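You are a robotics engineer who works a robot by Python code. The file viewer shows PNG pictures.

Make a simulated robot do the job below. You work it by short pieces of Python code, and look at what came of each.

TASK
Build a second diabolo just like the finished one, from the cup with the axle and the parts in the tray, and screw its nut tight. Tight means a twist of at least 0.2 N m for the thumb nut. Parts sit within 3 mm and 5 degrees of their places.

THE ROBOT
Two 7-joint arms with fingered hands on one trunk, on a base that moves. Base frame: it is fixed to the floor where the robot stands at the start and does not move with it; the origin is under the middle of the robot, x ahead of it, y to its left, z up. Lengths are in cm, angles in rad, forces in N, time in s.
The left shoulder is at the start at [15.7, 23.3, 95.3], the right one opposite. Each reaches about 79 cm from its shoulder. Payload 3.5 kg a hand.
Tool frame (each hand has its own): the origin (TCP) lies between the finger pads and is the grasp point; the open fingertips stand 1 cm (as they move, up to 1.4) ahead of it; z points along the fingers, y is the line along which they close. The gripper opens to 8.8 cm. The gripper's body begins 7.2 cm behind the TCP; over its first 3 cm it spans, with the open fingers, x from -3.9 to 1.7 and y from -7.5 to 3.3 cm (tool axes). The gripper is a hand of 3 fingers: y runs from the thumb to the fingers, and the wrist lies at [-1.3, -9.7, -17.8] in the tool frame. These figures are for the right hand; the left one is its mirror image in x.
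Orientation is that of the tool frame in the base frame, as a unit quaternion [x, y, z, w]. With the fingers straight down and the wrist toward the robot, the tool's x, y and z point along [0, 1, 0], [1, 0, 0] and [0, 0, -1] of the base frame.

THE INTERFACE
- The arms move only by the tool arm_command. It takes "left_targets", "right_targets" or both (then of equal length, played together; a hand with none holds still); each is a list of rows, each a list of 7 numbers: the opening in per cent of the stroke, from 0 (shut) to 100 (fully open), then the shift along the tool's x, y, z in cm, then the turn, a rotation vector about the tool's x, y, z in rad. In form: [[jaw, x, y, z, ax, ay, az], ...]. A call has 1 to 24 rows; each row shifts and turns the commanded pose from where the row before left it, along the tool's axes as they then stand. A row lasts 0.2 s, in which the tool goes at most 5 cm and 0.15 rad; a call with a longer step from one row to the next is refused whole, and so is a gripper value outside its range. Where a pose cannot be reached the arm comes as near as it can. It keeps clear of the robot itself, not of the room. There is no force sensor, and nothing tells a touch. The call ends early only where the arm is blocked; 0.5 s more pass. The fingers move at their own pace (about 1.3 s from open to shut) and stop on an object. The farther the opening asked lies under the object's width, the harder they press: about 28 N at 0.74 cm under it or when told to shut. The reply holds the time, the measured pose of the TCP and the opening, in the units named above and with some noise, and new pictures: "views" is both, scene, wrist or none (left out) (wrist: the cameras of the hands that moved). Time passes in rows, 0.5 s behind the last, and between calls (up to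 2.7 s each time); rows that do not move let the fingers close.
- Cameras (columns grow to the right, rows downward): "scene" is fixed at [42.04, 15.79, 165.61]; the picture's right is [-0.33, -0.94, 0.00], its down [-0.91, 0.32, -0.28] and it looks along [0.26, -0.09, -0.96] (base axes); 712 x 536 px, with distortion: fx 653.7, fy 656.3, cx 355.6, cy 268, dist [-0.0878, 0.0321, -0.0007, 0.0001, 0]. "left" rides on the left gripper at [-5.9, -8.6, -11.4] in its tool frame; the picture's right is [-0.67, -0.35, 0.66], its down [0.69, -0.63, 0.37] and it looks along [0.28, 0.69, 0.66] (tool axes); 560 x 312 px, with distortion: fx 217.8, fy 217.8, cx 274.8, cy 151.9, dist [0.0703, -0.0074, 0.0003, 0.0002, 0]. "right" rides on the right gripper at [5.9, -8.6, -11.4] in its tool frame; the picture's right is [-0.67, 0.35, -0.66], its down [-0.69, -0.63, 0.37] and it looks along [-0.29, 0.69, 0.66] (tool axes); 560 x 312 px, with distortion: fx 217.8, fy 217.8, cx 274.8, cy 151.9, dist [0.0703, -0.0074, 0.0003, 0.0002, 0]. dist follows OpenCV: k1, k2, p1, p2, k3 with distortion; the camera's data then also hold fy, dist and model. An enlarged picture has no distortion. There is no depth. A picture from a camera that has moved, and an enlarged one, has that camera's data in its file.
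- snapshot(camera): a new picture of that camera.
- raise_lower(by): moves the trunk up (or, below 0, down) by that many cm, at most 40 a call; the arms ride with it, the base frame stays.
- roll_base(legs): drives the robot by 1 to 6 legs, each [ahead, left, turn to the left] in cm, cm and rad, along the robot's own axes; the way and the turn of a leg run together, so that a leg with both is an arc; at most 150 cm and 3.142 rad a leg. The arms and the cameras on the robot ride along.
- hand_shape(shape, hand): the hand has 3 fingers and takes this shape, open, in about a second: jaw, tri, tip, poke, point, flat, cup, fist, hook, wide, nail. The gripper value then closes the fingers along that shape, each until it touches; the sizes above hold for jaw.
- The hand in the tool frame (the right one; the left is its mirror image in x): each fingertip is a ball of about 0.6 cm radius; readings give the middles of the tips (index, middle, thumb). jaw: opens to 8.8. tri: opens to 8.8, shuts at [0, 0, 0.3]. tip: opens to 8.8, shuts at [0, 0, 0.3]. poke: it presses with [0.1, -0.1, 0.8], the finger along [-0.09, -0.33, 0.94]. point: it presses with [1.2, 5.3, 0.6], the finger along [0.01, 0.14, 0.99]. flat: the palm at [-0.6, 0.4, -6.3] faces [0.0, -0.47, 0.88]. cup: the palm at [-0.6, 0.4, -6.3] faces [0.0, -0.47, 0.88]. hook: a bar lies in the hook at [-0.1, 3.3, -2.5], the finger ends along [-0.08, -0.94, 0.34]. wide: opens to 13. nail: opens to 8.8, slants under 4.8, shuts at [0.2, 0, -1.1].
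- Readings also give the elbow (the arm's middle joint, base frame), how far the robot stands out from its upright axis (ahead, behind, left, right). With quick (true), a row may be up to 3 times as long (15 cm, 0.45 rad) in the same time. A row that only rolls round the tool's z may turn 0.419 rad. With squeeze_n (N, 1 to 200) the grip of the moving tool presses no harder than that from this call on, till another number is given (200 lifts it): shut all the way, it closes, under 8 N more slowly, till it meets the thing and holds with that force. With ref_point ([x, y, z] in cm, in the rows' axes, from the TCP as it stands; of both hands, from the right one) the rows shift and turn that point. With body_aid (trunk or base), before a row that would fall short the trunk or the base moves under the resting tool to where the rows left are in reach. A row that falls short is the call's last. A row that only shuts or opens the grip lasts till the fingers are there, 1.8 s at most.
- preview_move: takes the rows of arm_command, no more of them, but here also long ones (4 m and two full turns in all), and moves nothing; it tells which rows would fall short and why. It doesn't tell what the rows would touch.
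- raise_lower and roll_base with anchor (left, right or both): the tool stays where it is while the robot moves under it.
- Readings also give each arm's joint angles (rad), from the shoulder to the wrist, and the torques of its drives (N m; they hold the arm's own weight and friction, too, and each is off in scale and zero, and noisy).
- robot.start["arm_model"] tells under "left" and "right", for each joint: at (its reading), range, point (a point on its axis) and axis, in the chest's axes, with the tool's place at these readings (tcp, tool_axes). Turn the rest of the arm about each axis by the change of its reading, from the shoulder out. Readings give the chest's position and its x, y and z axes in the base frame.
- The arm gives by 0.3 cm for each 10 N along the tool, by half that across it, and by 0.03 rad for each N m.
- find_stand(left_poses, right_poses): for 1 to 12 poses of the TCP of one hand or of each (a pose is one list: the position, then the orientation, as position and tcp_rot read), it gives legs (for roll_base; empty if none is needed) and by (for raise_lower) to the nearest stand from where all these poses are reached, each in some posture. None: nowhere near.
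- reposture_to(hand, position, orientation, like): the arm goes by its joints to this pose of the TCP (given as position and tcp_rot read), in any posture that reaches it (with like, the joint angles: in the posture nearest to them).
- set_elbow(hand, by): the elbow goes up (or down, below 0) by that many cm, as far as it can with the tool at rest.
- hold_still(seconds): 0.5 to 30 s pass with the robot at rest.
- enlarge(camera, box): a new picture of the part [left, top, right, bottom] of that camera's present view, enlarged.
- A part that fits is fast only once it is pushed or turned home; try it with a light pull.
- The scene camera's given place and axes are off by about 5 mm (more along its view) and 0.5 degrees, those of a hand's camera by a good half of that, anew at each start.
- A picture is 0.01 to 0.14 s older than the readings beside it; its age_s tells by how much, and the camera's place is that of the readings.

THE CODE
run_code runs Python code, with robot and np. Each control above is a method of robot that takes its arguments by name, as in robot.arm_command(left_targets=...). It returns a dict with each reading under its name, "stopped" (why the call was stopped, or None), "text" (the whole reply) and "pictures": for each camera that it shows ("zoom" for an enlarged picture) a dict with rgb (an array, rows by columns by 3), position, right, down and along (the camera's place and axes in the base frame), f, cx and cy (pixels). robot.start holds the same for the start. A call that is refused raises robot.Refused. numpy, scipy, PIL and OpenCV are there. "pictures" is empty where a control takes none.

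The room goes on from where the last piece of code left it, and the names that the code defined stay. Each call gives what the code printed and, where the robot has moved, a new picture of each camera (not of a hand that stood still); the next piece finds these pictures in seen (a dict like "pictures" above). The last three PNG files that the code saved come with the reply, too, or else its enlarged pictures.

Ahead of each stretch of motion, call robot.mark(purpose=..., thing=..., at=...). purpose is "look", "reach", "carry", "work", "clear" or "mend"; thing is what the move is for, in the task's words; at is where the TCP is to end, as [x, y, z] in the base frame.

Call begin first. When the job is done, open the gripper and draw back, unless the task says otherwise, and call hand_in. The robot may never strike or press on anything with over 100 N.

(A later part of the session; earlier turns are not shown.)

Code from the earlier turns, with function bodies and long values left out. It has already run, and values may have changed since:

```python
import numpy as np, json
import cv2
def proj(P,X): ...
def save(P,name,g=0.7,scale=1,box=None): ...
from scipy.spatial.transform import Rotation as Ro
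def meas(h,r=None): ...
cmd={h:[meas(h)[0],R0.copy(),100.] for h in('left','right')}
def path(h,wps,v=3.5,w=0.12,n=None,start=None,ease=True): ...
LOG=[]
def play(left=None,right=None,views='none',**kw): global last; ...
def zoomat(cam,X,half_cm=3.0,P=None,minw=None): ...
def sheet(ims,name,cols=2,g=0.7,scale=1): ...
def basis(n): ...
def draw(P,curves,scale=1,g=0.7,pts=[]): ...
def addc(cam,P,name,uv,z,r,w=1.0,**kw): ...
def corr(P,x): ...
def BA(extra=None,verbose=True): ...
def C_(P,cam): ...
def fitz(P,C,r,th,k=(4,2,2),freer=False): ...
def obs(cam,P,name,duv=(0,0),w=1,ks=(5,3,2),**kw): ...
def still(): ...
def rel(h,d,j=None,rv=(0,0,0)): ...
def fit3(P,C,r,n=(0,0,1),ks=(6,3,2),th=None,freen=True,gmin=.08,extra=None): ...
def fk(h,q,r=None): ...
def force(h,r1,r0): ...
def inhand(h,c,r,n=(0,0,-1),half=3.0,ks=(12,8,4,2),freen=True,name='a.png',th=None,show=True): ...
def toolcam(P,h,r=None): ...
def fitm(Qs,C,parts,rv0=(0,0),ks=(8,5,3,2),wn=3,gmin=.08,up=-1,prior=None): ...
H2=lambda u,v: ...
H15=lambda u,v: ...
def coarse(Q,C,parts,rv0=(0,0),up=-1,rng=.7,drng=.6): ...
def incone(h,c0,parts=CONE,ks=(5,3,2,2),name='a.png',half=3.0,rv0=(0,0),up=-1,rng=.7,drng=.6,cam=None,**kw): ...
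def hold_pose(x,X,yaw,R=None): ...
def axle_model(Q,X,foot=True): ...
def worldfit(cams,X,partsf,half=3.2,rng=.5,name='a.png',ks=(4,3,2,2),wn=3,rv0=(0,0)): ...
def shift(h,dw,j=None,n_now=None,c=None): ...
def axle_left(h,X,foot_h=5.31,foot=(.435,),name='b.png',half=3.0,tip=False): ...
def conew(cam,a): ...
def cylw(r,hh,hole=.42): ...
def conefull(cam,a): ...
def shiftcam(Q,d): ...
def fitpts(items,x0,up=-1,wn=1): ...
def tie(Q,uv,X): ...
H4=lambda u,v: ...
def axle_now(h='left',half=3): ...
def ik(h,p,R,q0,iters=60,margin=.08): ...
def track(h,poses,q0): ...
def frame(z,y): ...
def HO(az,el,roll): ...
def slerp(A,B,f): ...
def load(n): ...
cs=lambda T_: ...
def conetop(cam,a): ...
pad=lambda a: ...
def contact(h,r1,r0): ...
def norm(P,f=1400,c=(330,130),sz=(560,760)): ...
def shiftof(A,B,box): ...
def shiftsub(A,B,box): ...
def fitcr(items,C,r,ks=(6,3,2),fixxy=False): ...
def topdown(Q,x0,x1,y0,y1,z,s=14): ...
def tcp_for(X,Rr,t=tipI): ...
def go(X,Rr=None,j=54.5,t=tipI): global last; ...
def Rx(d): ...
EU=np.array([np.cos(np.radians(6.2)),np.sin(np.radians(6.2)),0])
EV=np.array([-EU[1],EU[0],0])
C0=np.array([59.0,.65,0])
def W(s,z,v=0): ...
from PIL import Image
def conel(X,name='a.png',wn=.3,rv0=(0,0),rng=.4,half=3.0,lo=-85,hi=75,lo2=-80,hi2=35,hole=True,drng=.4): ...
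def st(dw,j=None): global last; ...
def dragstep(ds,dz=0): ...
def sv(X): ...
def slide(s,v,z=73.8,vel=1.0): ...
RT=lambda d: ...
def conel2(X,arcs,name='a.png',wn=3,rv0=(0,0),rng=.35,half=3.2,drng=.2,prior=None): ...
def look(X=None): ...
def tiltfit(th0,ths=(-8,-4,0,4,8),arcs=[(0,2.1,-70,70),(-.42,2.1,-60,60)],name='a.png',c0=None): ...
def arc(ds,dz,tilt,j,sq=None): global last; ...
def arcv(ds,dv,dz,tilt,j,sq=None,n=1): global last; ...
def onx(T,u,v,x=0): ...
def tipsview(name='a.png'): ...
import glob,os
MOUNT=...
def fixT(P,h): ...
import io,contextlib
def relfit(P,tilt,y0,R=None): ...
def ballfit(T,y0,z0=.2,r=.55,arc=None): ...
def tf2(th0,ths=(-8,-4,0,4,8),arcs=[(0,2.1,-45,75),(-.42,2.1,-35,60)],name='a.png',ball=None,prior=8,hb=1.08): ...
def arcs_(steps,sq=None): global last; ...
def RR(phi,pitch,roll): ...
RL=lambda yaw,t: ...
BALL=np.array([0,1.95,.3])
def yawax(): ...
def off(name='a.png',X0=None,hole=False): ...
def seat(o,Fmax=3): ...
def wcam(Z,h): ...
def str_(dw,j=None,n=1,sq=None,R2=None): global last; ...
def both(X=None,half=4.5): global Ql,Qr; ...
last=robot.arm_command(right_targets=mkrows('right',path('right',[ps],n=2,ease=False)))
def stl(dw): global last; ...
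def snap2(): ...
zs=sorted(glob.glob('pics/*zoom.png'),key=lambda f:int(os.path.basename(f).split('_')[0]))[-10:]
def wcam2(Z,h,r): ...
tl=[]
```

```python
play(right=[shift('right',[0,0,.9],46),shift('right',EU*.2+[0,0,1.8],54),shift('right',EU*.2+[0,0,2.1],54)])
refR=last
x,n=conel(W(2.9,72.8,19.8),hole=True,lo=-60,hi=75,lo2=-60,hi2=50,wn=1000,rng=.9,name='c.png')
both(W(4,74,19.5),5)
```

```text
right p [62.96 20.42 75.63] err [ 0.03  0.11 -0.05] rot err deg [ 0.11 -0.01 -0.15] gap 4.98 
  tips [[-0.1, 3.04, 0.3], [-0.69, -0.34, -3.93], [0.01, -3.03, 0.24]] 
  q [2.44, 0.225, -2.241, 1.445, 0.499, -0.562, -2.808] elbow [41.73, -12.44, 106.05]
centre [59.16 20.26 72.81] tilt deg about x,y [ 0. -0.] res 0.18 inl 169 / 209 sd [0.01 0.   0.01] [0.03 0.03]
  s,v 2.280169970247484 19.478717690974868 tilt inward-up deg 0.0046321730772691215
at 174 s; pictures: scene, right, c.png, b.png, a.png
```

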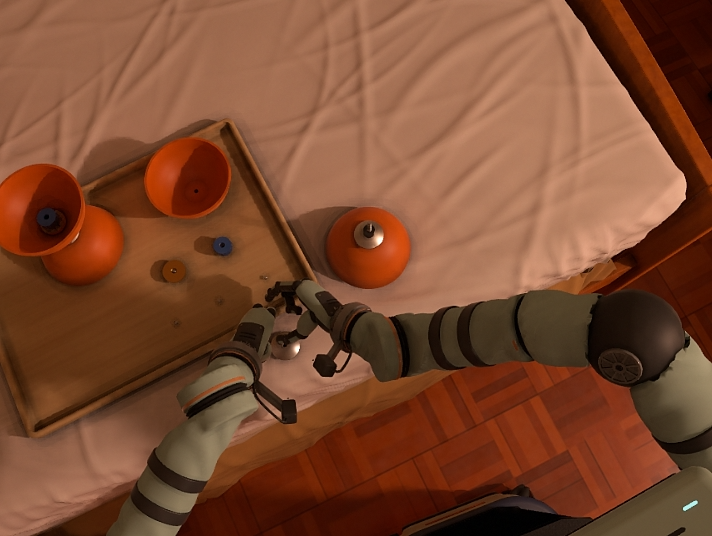

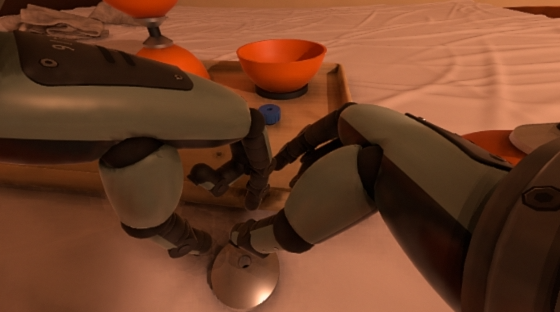

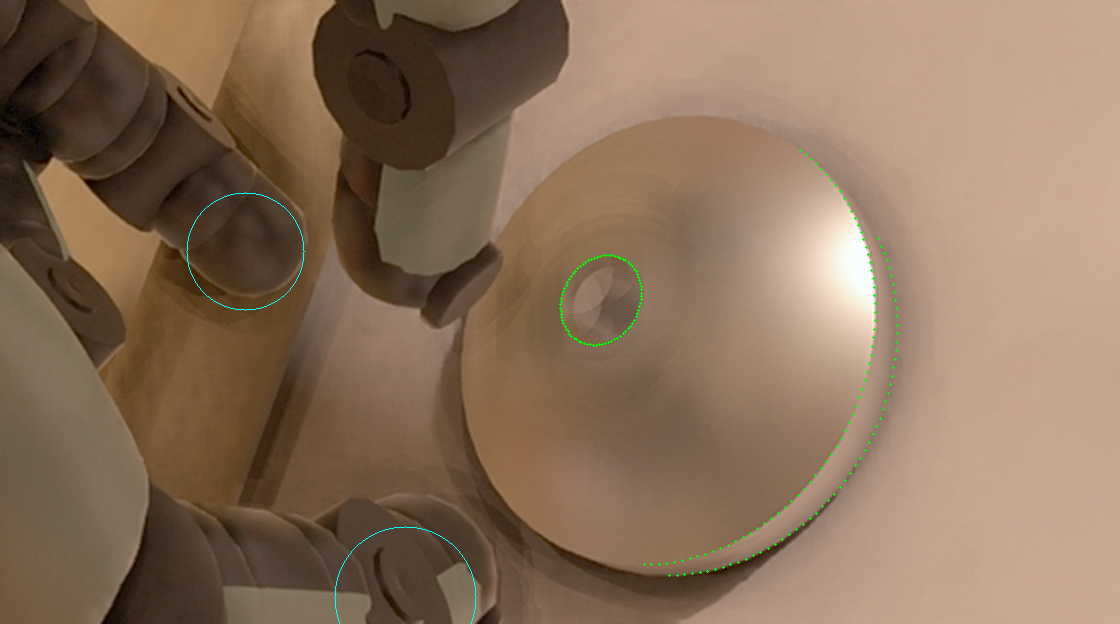

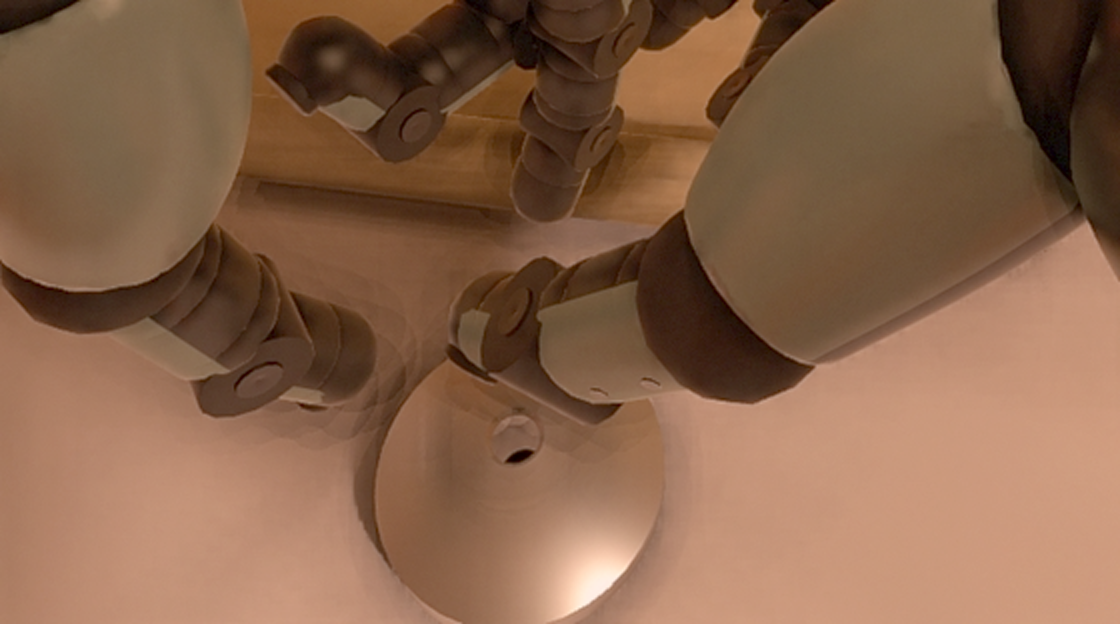

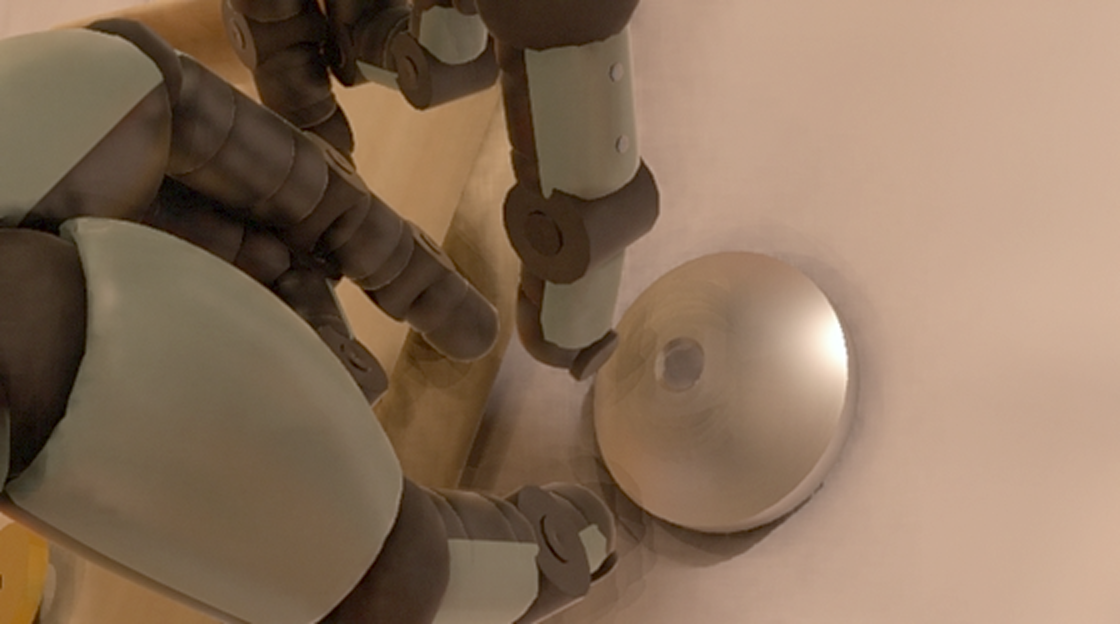

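```python
p,R=meas('left');I=sv(p+R@BALL);print(I)
ey,ex=yawax()
tl_=shift('left',EU*(2.28-I[0])+EV*(19.48-I[1])-ey*.15-ex*.05+[0,0,74.55-I[2]])
tr_=shift('right',EU*(-3.2)-cmd['right'][1][:,2]*2.0)
pR_=path('right',[tr_],n=4);pL_=[tuple(cmd['left'])]+path('left',[tl_],n=4)
play(left=pL_,right=pR_);ref=last
o=off(X0=[0,0,-1.8],hole=True)
```

```text
[ 5.93 20.11 74.45]
left p [57.36 21.06 74.64] err [ 0.03 -0.14  0.03] rot err deg [-0.14  0.02 -0.12] gap 2.85 
  tips [[0.0, 1.94, 0.26], [0.72, -0.28, -3.97], [0.02, -2.1, 0.19]] 
  q [1.026, 1.306, -0.536, 2.135, 1.426, -1.276, 0.899] elbow [30.01, 49.34, 88.27]
right p [59.57 18.43 77.15] err [-0.03 -0.07  0.11] rot err deg [ 0.11 -0.01 -0.15] gap 4.97 
  tips [[-0.1, 3.04, 0.3], [-0.69, -0.34, -3.93], [0.01, -3.03, 0.24]] 
  q [2.506, 0.304, -2.217, 1.656, 0.511, -0.689, -2.742] elbow [41.62, -14.31, 108.98]
   ball-hole fwd,left,z [-0.03 -0.33  0.88] 116 hole sv [ 2.4  19.59 73.6 ]
at 176 s; pictures: scene, right, left, a.png
```

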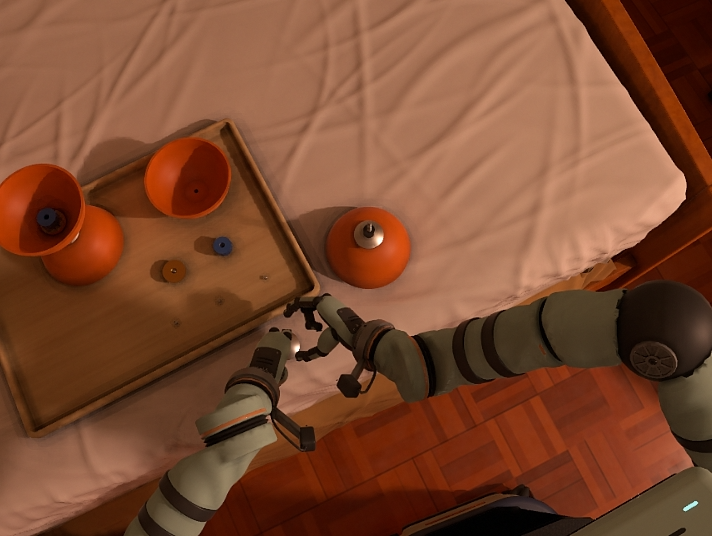

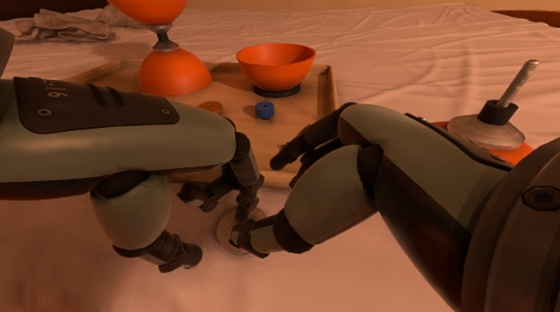

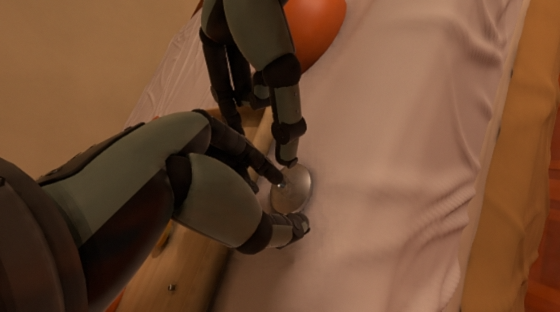

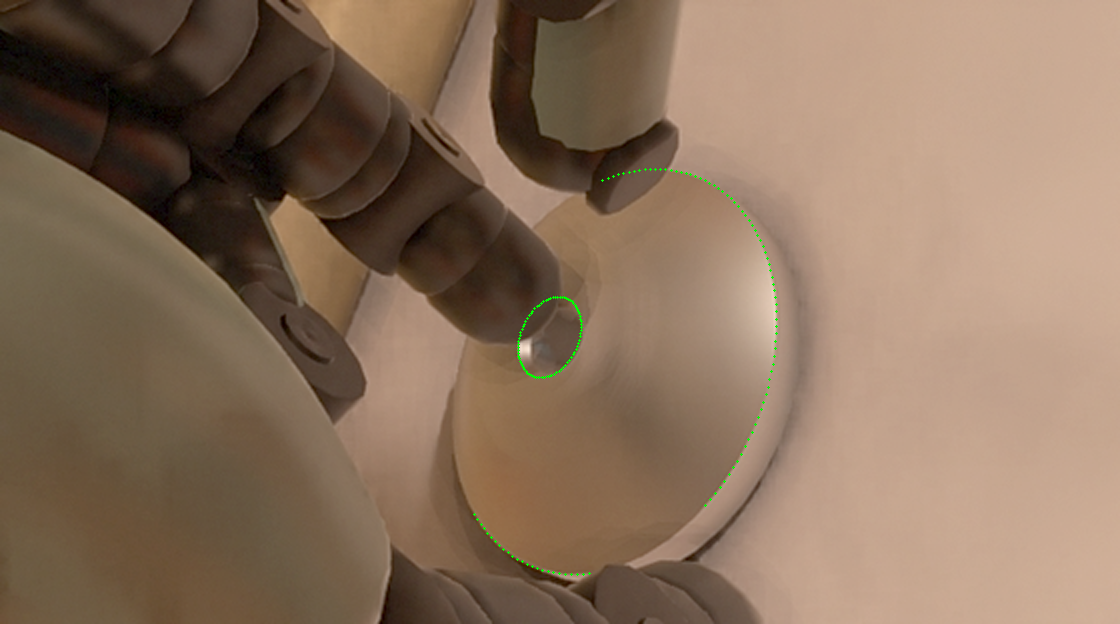

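```python
o,F=seat(o,3.5)
Zr=zoomat('right',W(5,73.5,19),5);Qr=wcam(Zr,'right')[0];save(draw(Qr,[np.array([W(6.5,72.85,v) for v in np.arange(14,26,.2)])],2,.6),'b.png',1)
```

```text
I [59.13 20.42 74.39] sv 2.26 19.65 [0.   1.94 0.26] T sv -1.02 21.98 74.17 [ 0.02 -2.1   0.19] F [ 0.04 -0.28 -0.09] None
   ball-hole fwd,left,z [-0.12 -0.06  0.57] 80 hole sv [ 2.41 19.62 73.78]
I [59.05 20.42 74.01] sv 2.19 19.65 [0.   1.94 0.26] T sv -1.1 21.99 73.79 [ 0.02 -2.1   0.19] F [0.03 0.09 0.33] None
   ball-hole fwd,left,z [-0.17 -0.05  0.37] 78 hole sv [ 2.36 19.59 73.6 ]
I [59.1  20.29 73.86] sv 2.22 19.51 [-0.01  2.02  0.33] T sv -1.13 21.9 73.71 [ 0.02 -2.1   0.19] F [ 0.96 -0.9   0.38] None
   ball-hole fwd,left,z [-0.13 -0.07  0.27] 79 hole sv [ 2.31 19.54 73.61]
I [59.04 20.53 74.02] sv 2.18 19.76 [0.05 1.92 0.27] T sv -1.12 22.04 73.81 [ 0.02 -2.1   0.19] F [-0.41  0.3   4.14] None
   ball-hole fwd,left,z [-0.1  -0.05  0.26] 81 hole sv [ 2.29 19.69 73.73]
at 178 s; pictures: scene, left, a.png, b.png
```

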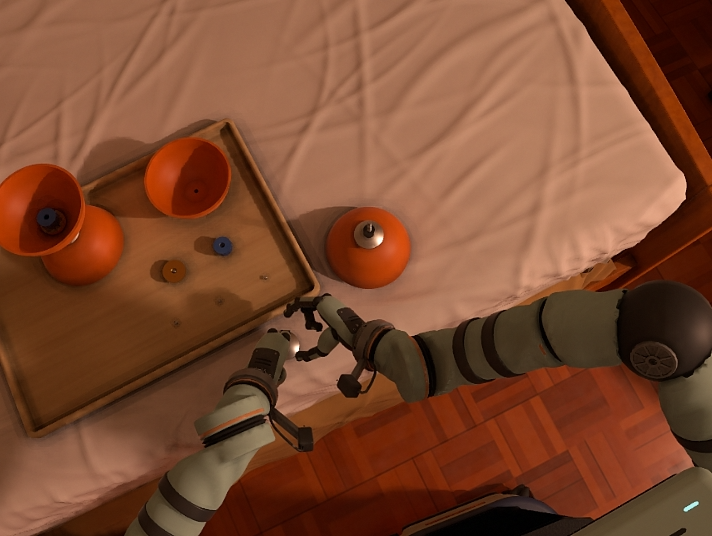

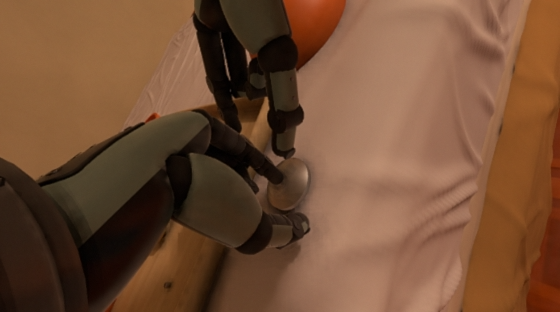

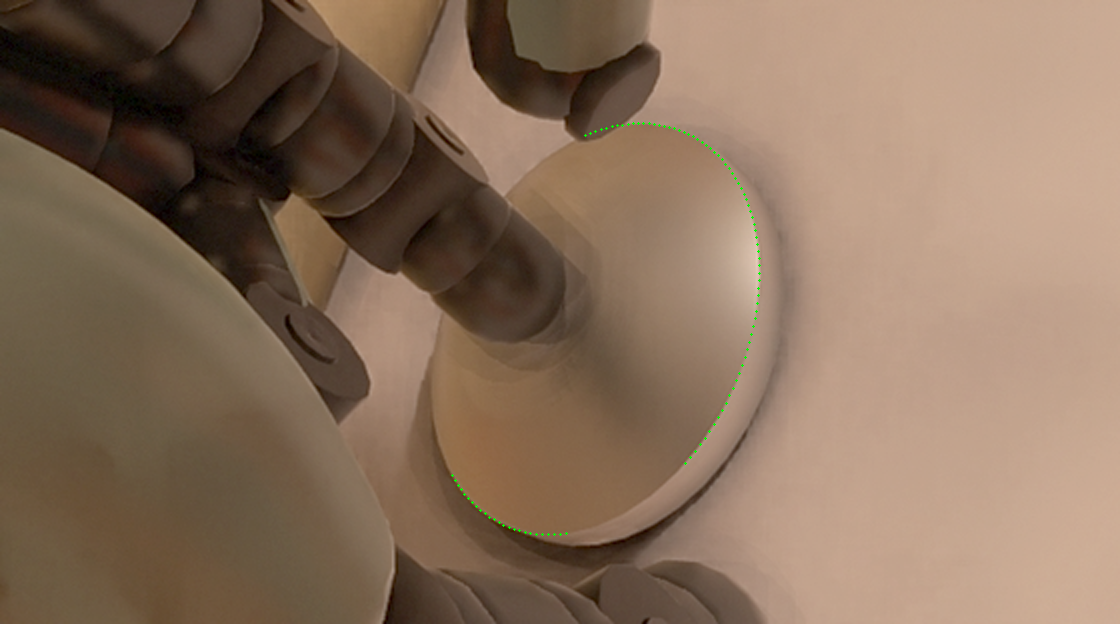

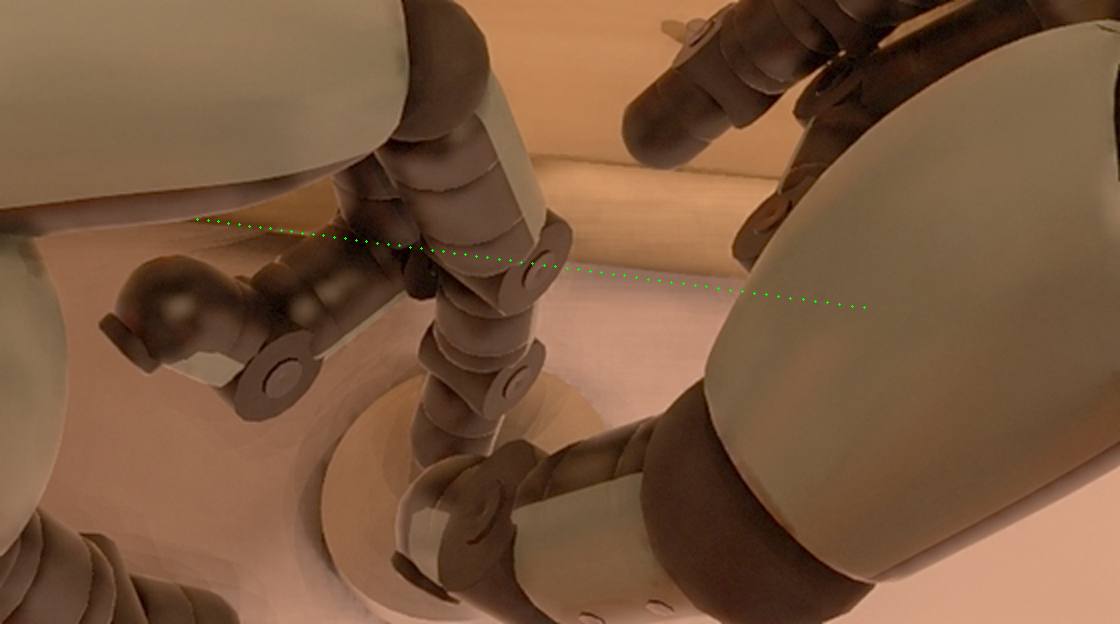

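```python
tIr=np.array([-.05,3.04,.3]);tTr=np.array([0,-3.03,.27])
pr,Rr_=meas('right');Ir=sv(pr+Rr_@tIr);print(Ir)
a=shift('left',-ey*.15+[0,0,-.1]);b=(a[0]+EU*2.55+EV*.12,a[1],a[2])
pL_=[a]+path('left',[b],start=a,n=5)
pR_=path('right',[shift('right',EU*(8.45-Ir[0])+EV*(18.5-Ir[1])+[0,0,75.0-Ir[2]])],n=6)
play(left=pL_,right=pR_);refR=last
print('left F',sv(force('left',last,ref)[0]+C0));o=off('c.png')
pr,Rr_=meas('right');print(sv(pr+Rr_@tIr),sv(pr+Rr_@tTr));both()
```

```text
[ 5.5  17.29 77.08]
left p [59.68 21.9  73.95] err [-0.07 -0.07  0.22] rot err deg [-0.23 -0.04 -0.22] gap 2.98 
  tips [[0.05, 1.92, 0.27], [0.72, -0.28, -3.97], [0.02, -2.1, 0.19]] 
  q [1.042, 1.269, -0.548, 2.033, 1.436, -1.244, 0.805] elbow [30.77, 48.85, 87.63]
right p [62.34 19.93 74.93] err [-0.06 -0.09 -0.03] rot err deg [ 0.11 -0.01 -0.15] gap 4.97 
  tips [[-0.1, 3.04, 0.3], [-0.69, -0.34, -3.93], [0.01, -3.03, 0.24]] 
  q [2.429, 0.227, -2.243, 1.466, 0.478, -0.588, -2.78] elbow [42.16, -12.59, 105.73]
left F [-1.58 -0.99  1.06]
   ball-hole fwd,left,z [-0.25 -0.11  0.79] 72 hole sv [ 4.85 19.87 73.  ]
[ 8.44 18.49 74.84] [ 2.46 19.5  74.59]
at 180 s; pictures: scene, right, left, c.png, b.png, a.png
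```

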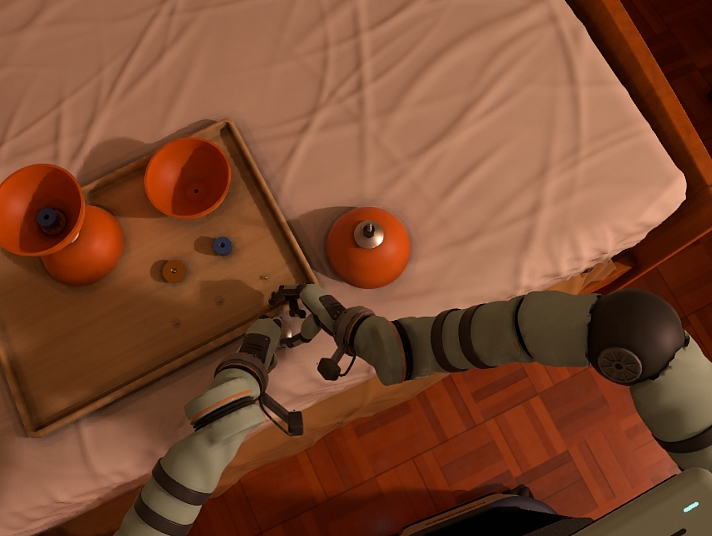

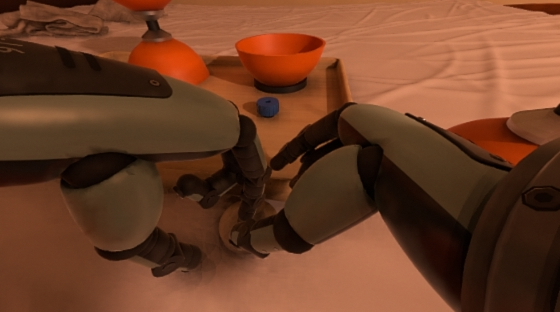

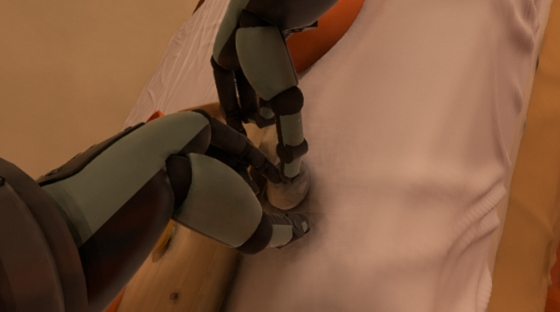

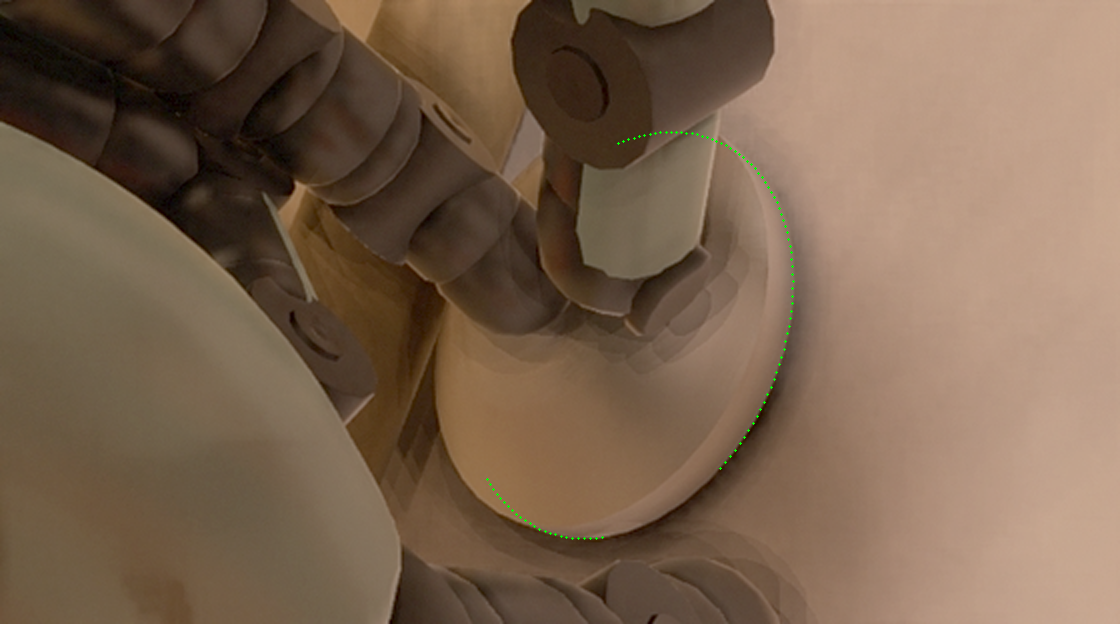

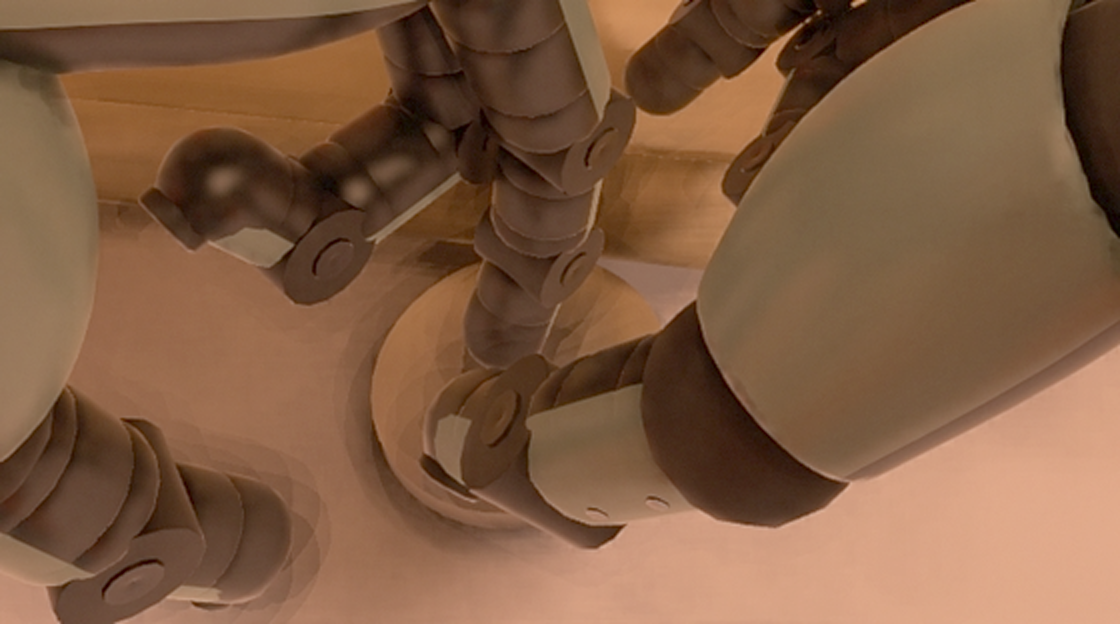

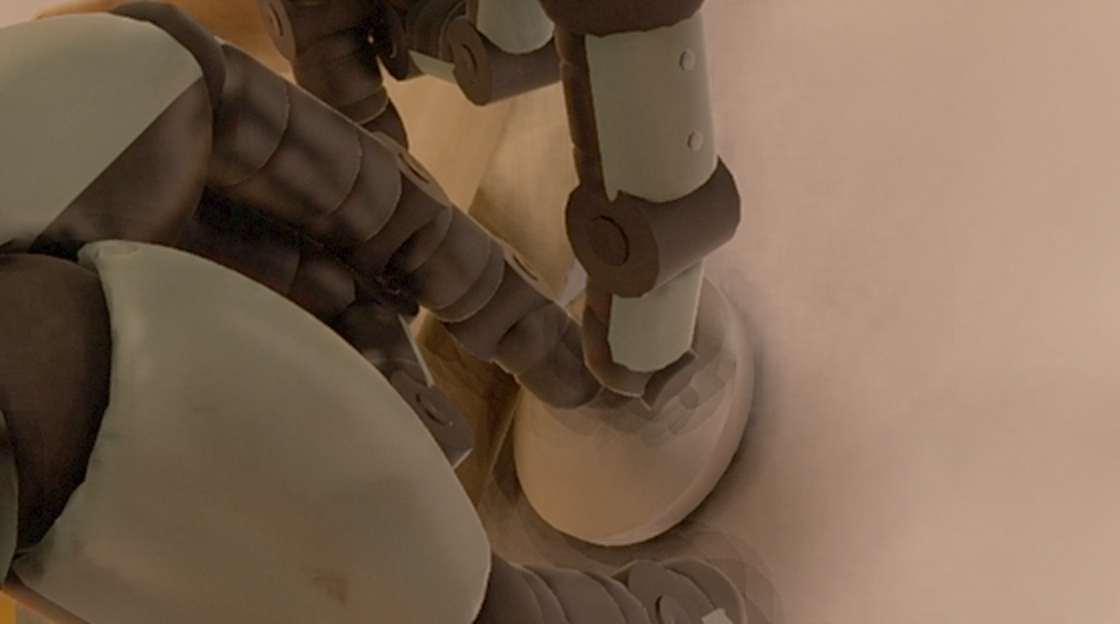

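```python
F=stl([0,0,-.2])
if F[2]<4: F=stl([0,0,-.1])
F=str_(EU*(-.1)+[0,0,-.85],n=2)
F=str_(EU*(-.35)+[0,0,-.12])
both()
```

```text
L: I [ 4.57 19.9  73.82] F [-2.45 -1.01  7.24] | right T [ 2.69 19.55 74.73] F [-2.93 -3.44  3.36] None
R: I [ 8.32 18.33 74.19] T [ 2.34 19.35 74.  ] 3.04 -3.03 F [-1.81 -1.98  2.01] | left F [-2.49 -1.81  7.35] None
R: I [ 8.09 18.38 74.11] T [ 2.04 19.25 73.91] 3.09 -3.03 F [-0.02 -1.38  1.63] | left F [-1.51 -2.43  6.3 ] None
at 182 s; pictures: scene, right, b.png, a.png
```

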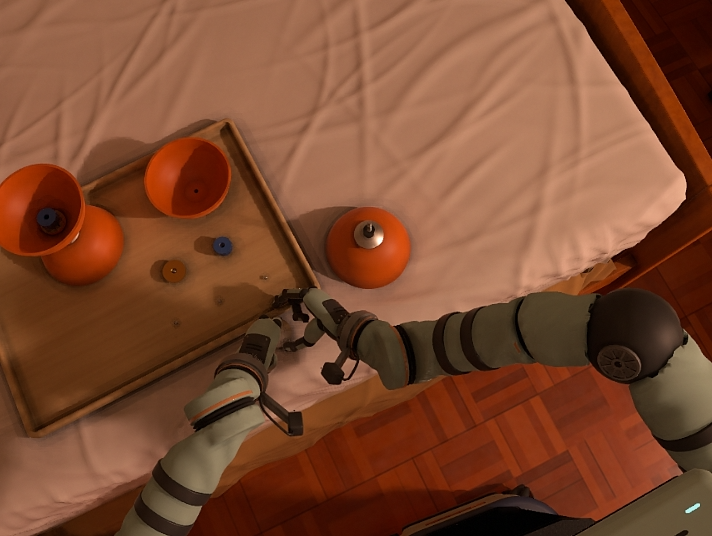

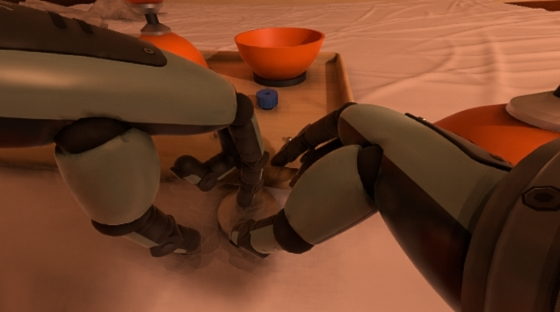

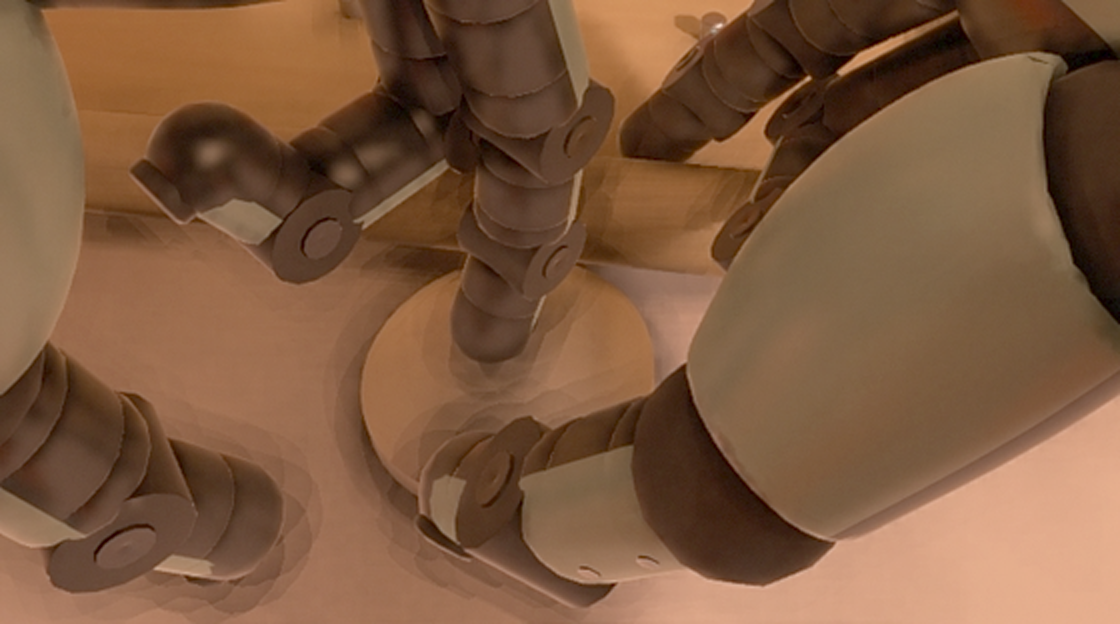

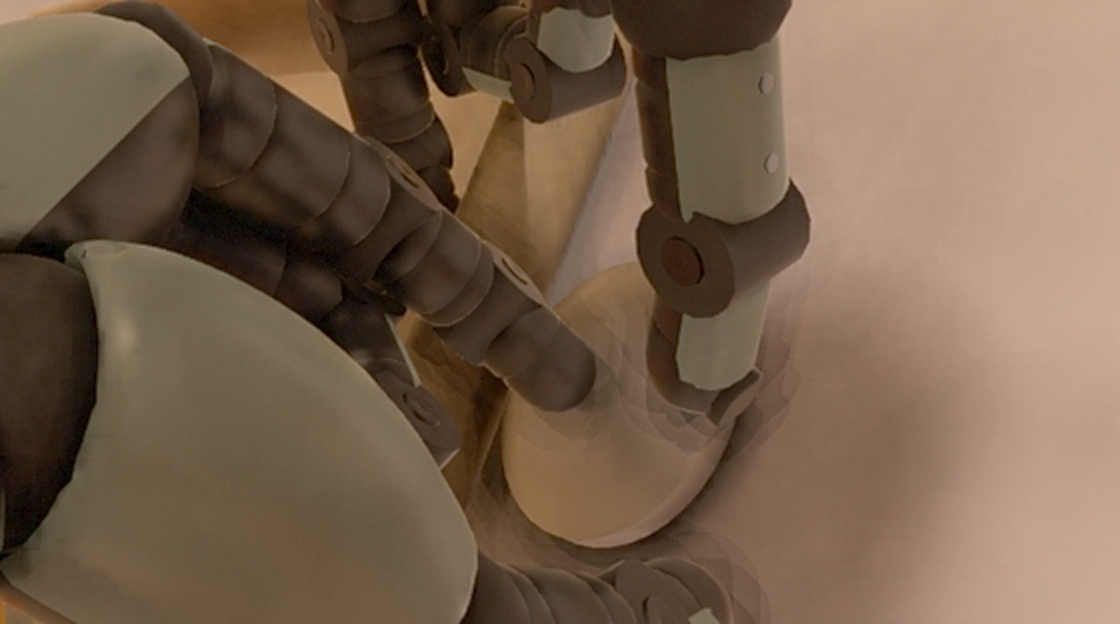

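```python
F=str_(EV*.22+EU*(-.1)+[0,0,-.33])
for d in (.3,.25,.22,.2):
    F=stl(EU*d)
    if F[0]<-8.5: break
def rfit(th0,name='c.png',X=None,arcs=[(0,2.1,-110,-35),(0,2.1,-35,80),(-.42,2.1,-60,55)],rng=.6):
    Z=zoomat('right',W(4.6,73.8,19.6) if X is None else X,3.8);Q,pr_,Rr_=wcam(Z,'right');pl_,Rl_=meas('left');best=None
    for t in (-3,0,3):
        th=np.radians(th0+t);n0=EU*np.sin(th)+np.array([0,0,np.cos(th)]);X0=pl_+Rl_@BALL-n0*.85-EV*.25 if X is None else X;rv=np.cross([0,0,1],EU)*th
        M=Ro.from_rotvec(rv).as_matrix();d=M.T@(Q['position']-X0);a=np.degrees(np.arctan2(d[1],d[0]));parts=[(0,h,r_,a+a0,a+a1,1) for h,r_,a0,a1 in arcs];s=io.StringIO()
        with contextlib.redirect_stdout(s):
            c=coarse(Q,X0,parts,up=1,rng=rng,drng=.2,rv0=rv[:2]);x,n,cv_=fitm([Q],c,parts,ks=(4,3,2,2),up=1,wn=1,rv0=rv[:2])
        inl=int(s.getvalue().split('inl')[1].split('/')[0])
        if best is None or inl>best[0]: best=(inl,x,n,cv_)
    inl,x,n,cv_=best;e=-(EU-n*(n@EU));e/=np.linalg.norm(e);ed=x[:3]-.42*n+2.1*e;t=pr_+Rr_@THR;th=np.degrees(np.arctan2(n@EU,n[2]))
    print('   inl',inl,'tilt',th.round(1),'side',np.degrees(np.arcsin(n@EV)).round(1),'centre',sv(x[:3]),'edge',sv(ed),'low',sv(x[:3]-.42*n-2.1*e),'thumb',sv(t))
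    im=draw(Q,cv_[0],2,.55);u,v=proj(Q,t);cv2.circle(im,(int(2*u),int(2*v)),int(2*.58*Q['f']/((t-Q['position'])@Q['along'])),(0,255,255),1);save(im,name,1);return th,sv(ed),sv(t)
THR=np.array([.05,-3.2,.22])
th,ed,t=rfit(0,arcs=[(0,2.1,-140,-35),(0,2.1,60,130)])
```

```text
R: I [ 7.98 18.54 73.86] T [ 2.02 19.55 73.72] 3.01 -3.03 F [ 0.03 -3.18  4.54] | left F [-3.16 -1.46  7.51] None
L: I [ 4.77 19.88 73.8 ] F [-5.72 -2.81  6.4 ] | right T [ 2.03 19.57 73.68] F [2.99 0.11 1.96] None
L: I [ 4.72 20.03 73.91] F [-8.86 -2.09  4.7 ] | right T [ 2.04 19.56 73.68] F [ 2.11 -1.97  2.89] None
   inl 79 tilt -5.4 side -2.0 centre [ 4.43 19.61 72.96] edge [ 2.38 19.63 72.34] low [ 6.56 19.62 72.73] thumb [ 1.91 19.51 73.75]
at 184 s; pictures: scene, right, left, c.png
```

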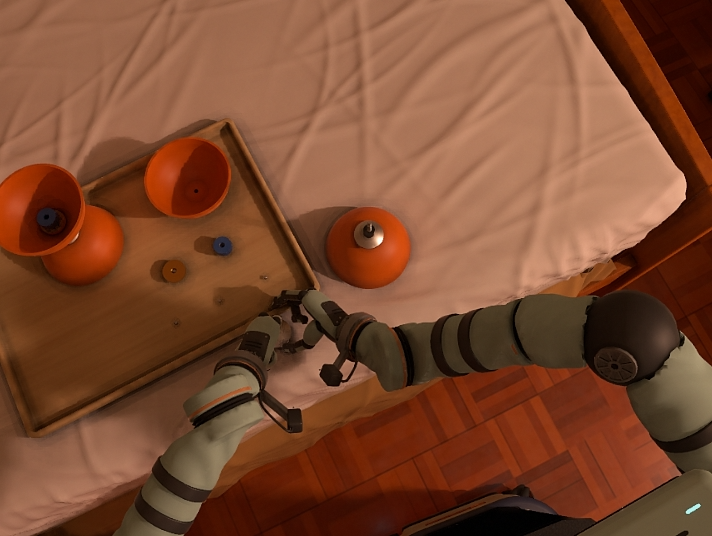

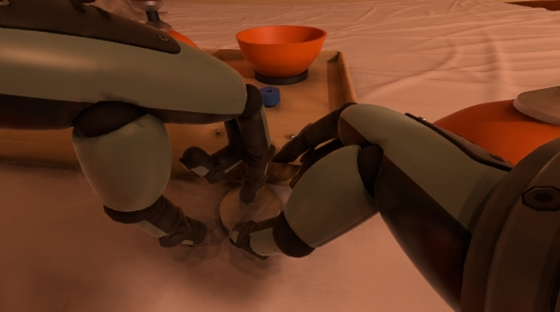

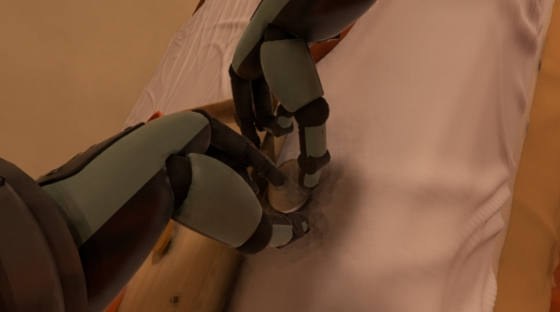

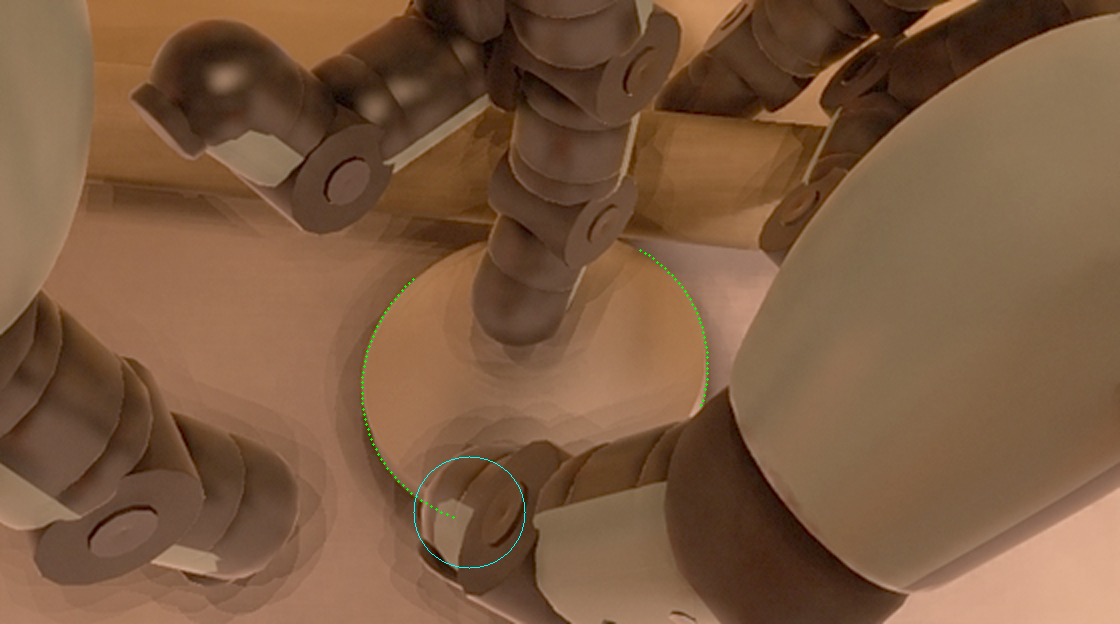

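```python
THR=np.array([.05,-3.1,.2]);tl=[];th=0
for d,v,z in[(.25,-.08,.02),(.15,-.04,.16),(.15,0,.17),(.15,0,.14)]:
    F=stl(EU*d+EV*v+[0,0,z])
    th,ed,t=rfit(max(th,0)+3,arcs=[(0,2.1,-140,-30),(-.42,2.1,-70,-30),(0,2.1,45,130)]);tl.append(np.array(Image.open('c.png').resize((560,312))))
    if F[0]>-4 or th>=9: break
sheet(tl,'a.png',2,1);Zl=zoomat('left',W(4,73.8,19.6),3.5);save(Zl,'b.png',.55,2)
```

```text
L: I [ 5.01 19.65 73.86] F [-12.53  -0.53   7.7 ] | right T [ 2.05 19.56 73.71] F [ 2.87 -2.61  3.27] None
   inl 91 tilt -0.0 side -0.3 centre [ 4.54 19.64 72.96] edge [ 2.44 19.64 72.53] low [ 6.64 19.64 72.54] thumb [ 2.01 19.47 73.79]
L: I [ 5.2  19.67 73.87] F [-13.68   0.44   4.21] | right T [ 2.01 19.51 73.64] F [ 5.87 -2.63  2.59] None
   inl 94 tilt 1.1 side 0.5 centre [ 4.71 19.57 72.9 ] edge [ 2.61 19.57 72.51] low [ 6.81 19.57 72.44] thumb [ 2.   19.47 73.7 ]
L: I [ 5.31 19.6  74.19] F [-15.79   0.13   6.43] | right T [ 2.2  19.46 73.66] F [ 8.62 -3.39  2.28] None
   inl 103 tilt 8.2 side -2.0 centre [ 5.04 19.36 73.25] edge [ 2.9  19.36 73.13] low [ 7.06 19.38 72.53] thumb [ 2.17 19.37 73.79]
L: I [ 5.46 19.62 74.31] F [-17.64  -0.61   8.84] | right T [ 2.25 19.49 73.55] F [12.69 -0.59  0.13] None
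   inl 105 tilt 14.0 side -3.8 centre [ 5.04 19.36 73.39] edge [ 2.9  19.35 73.49] low [ 6.98 19.42 72.48] thumb [ 2.18 19.41 73.72]
at 187 s; pictures: scene, right, left, c.png, a.png, b.png
```

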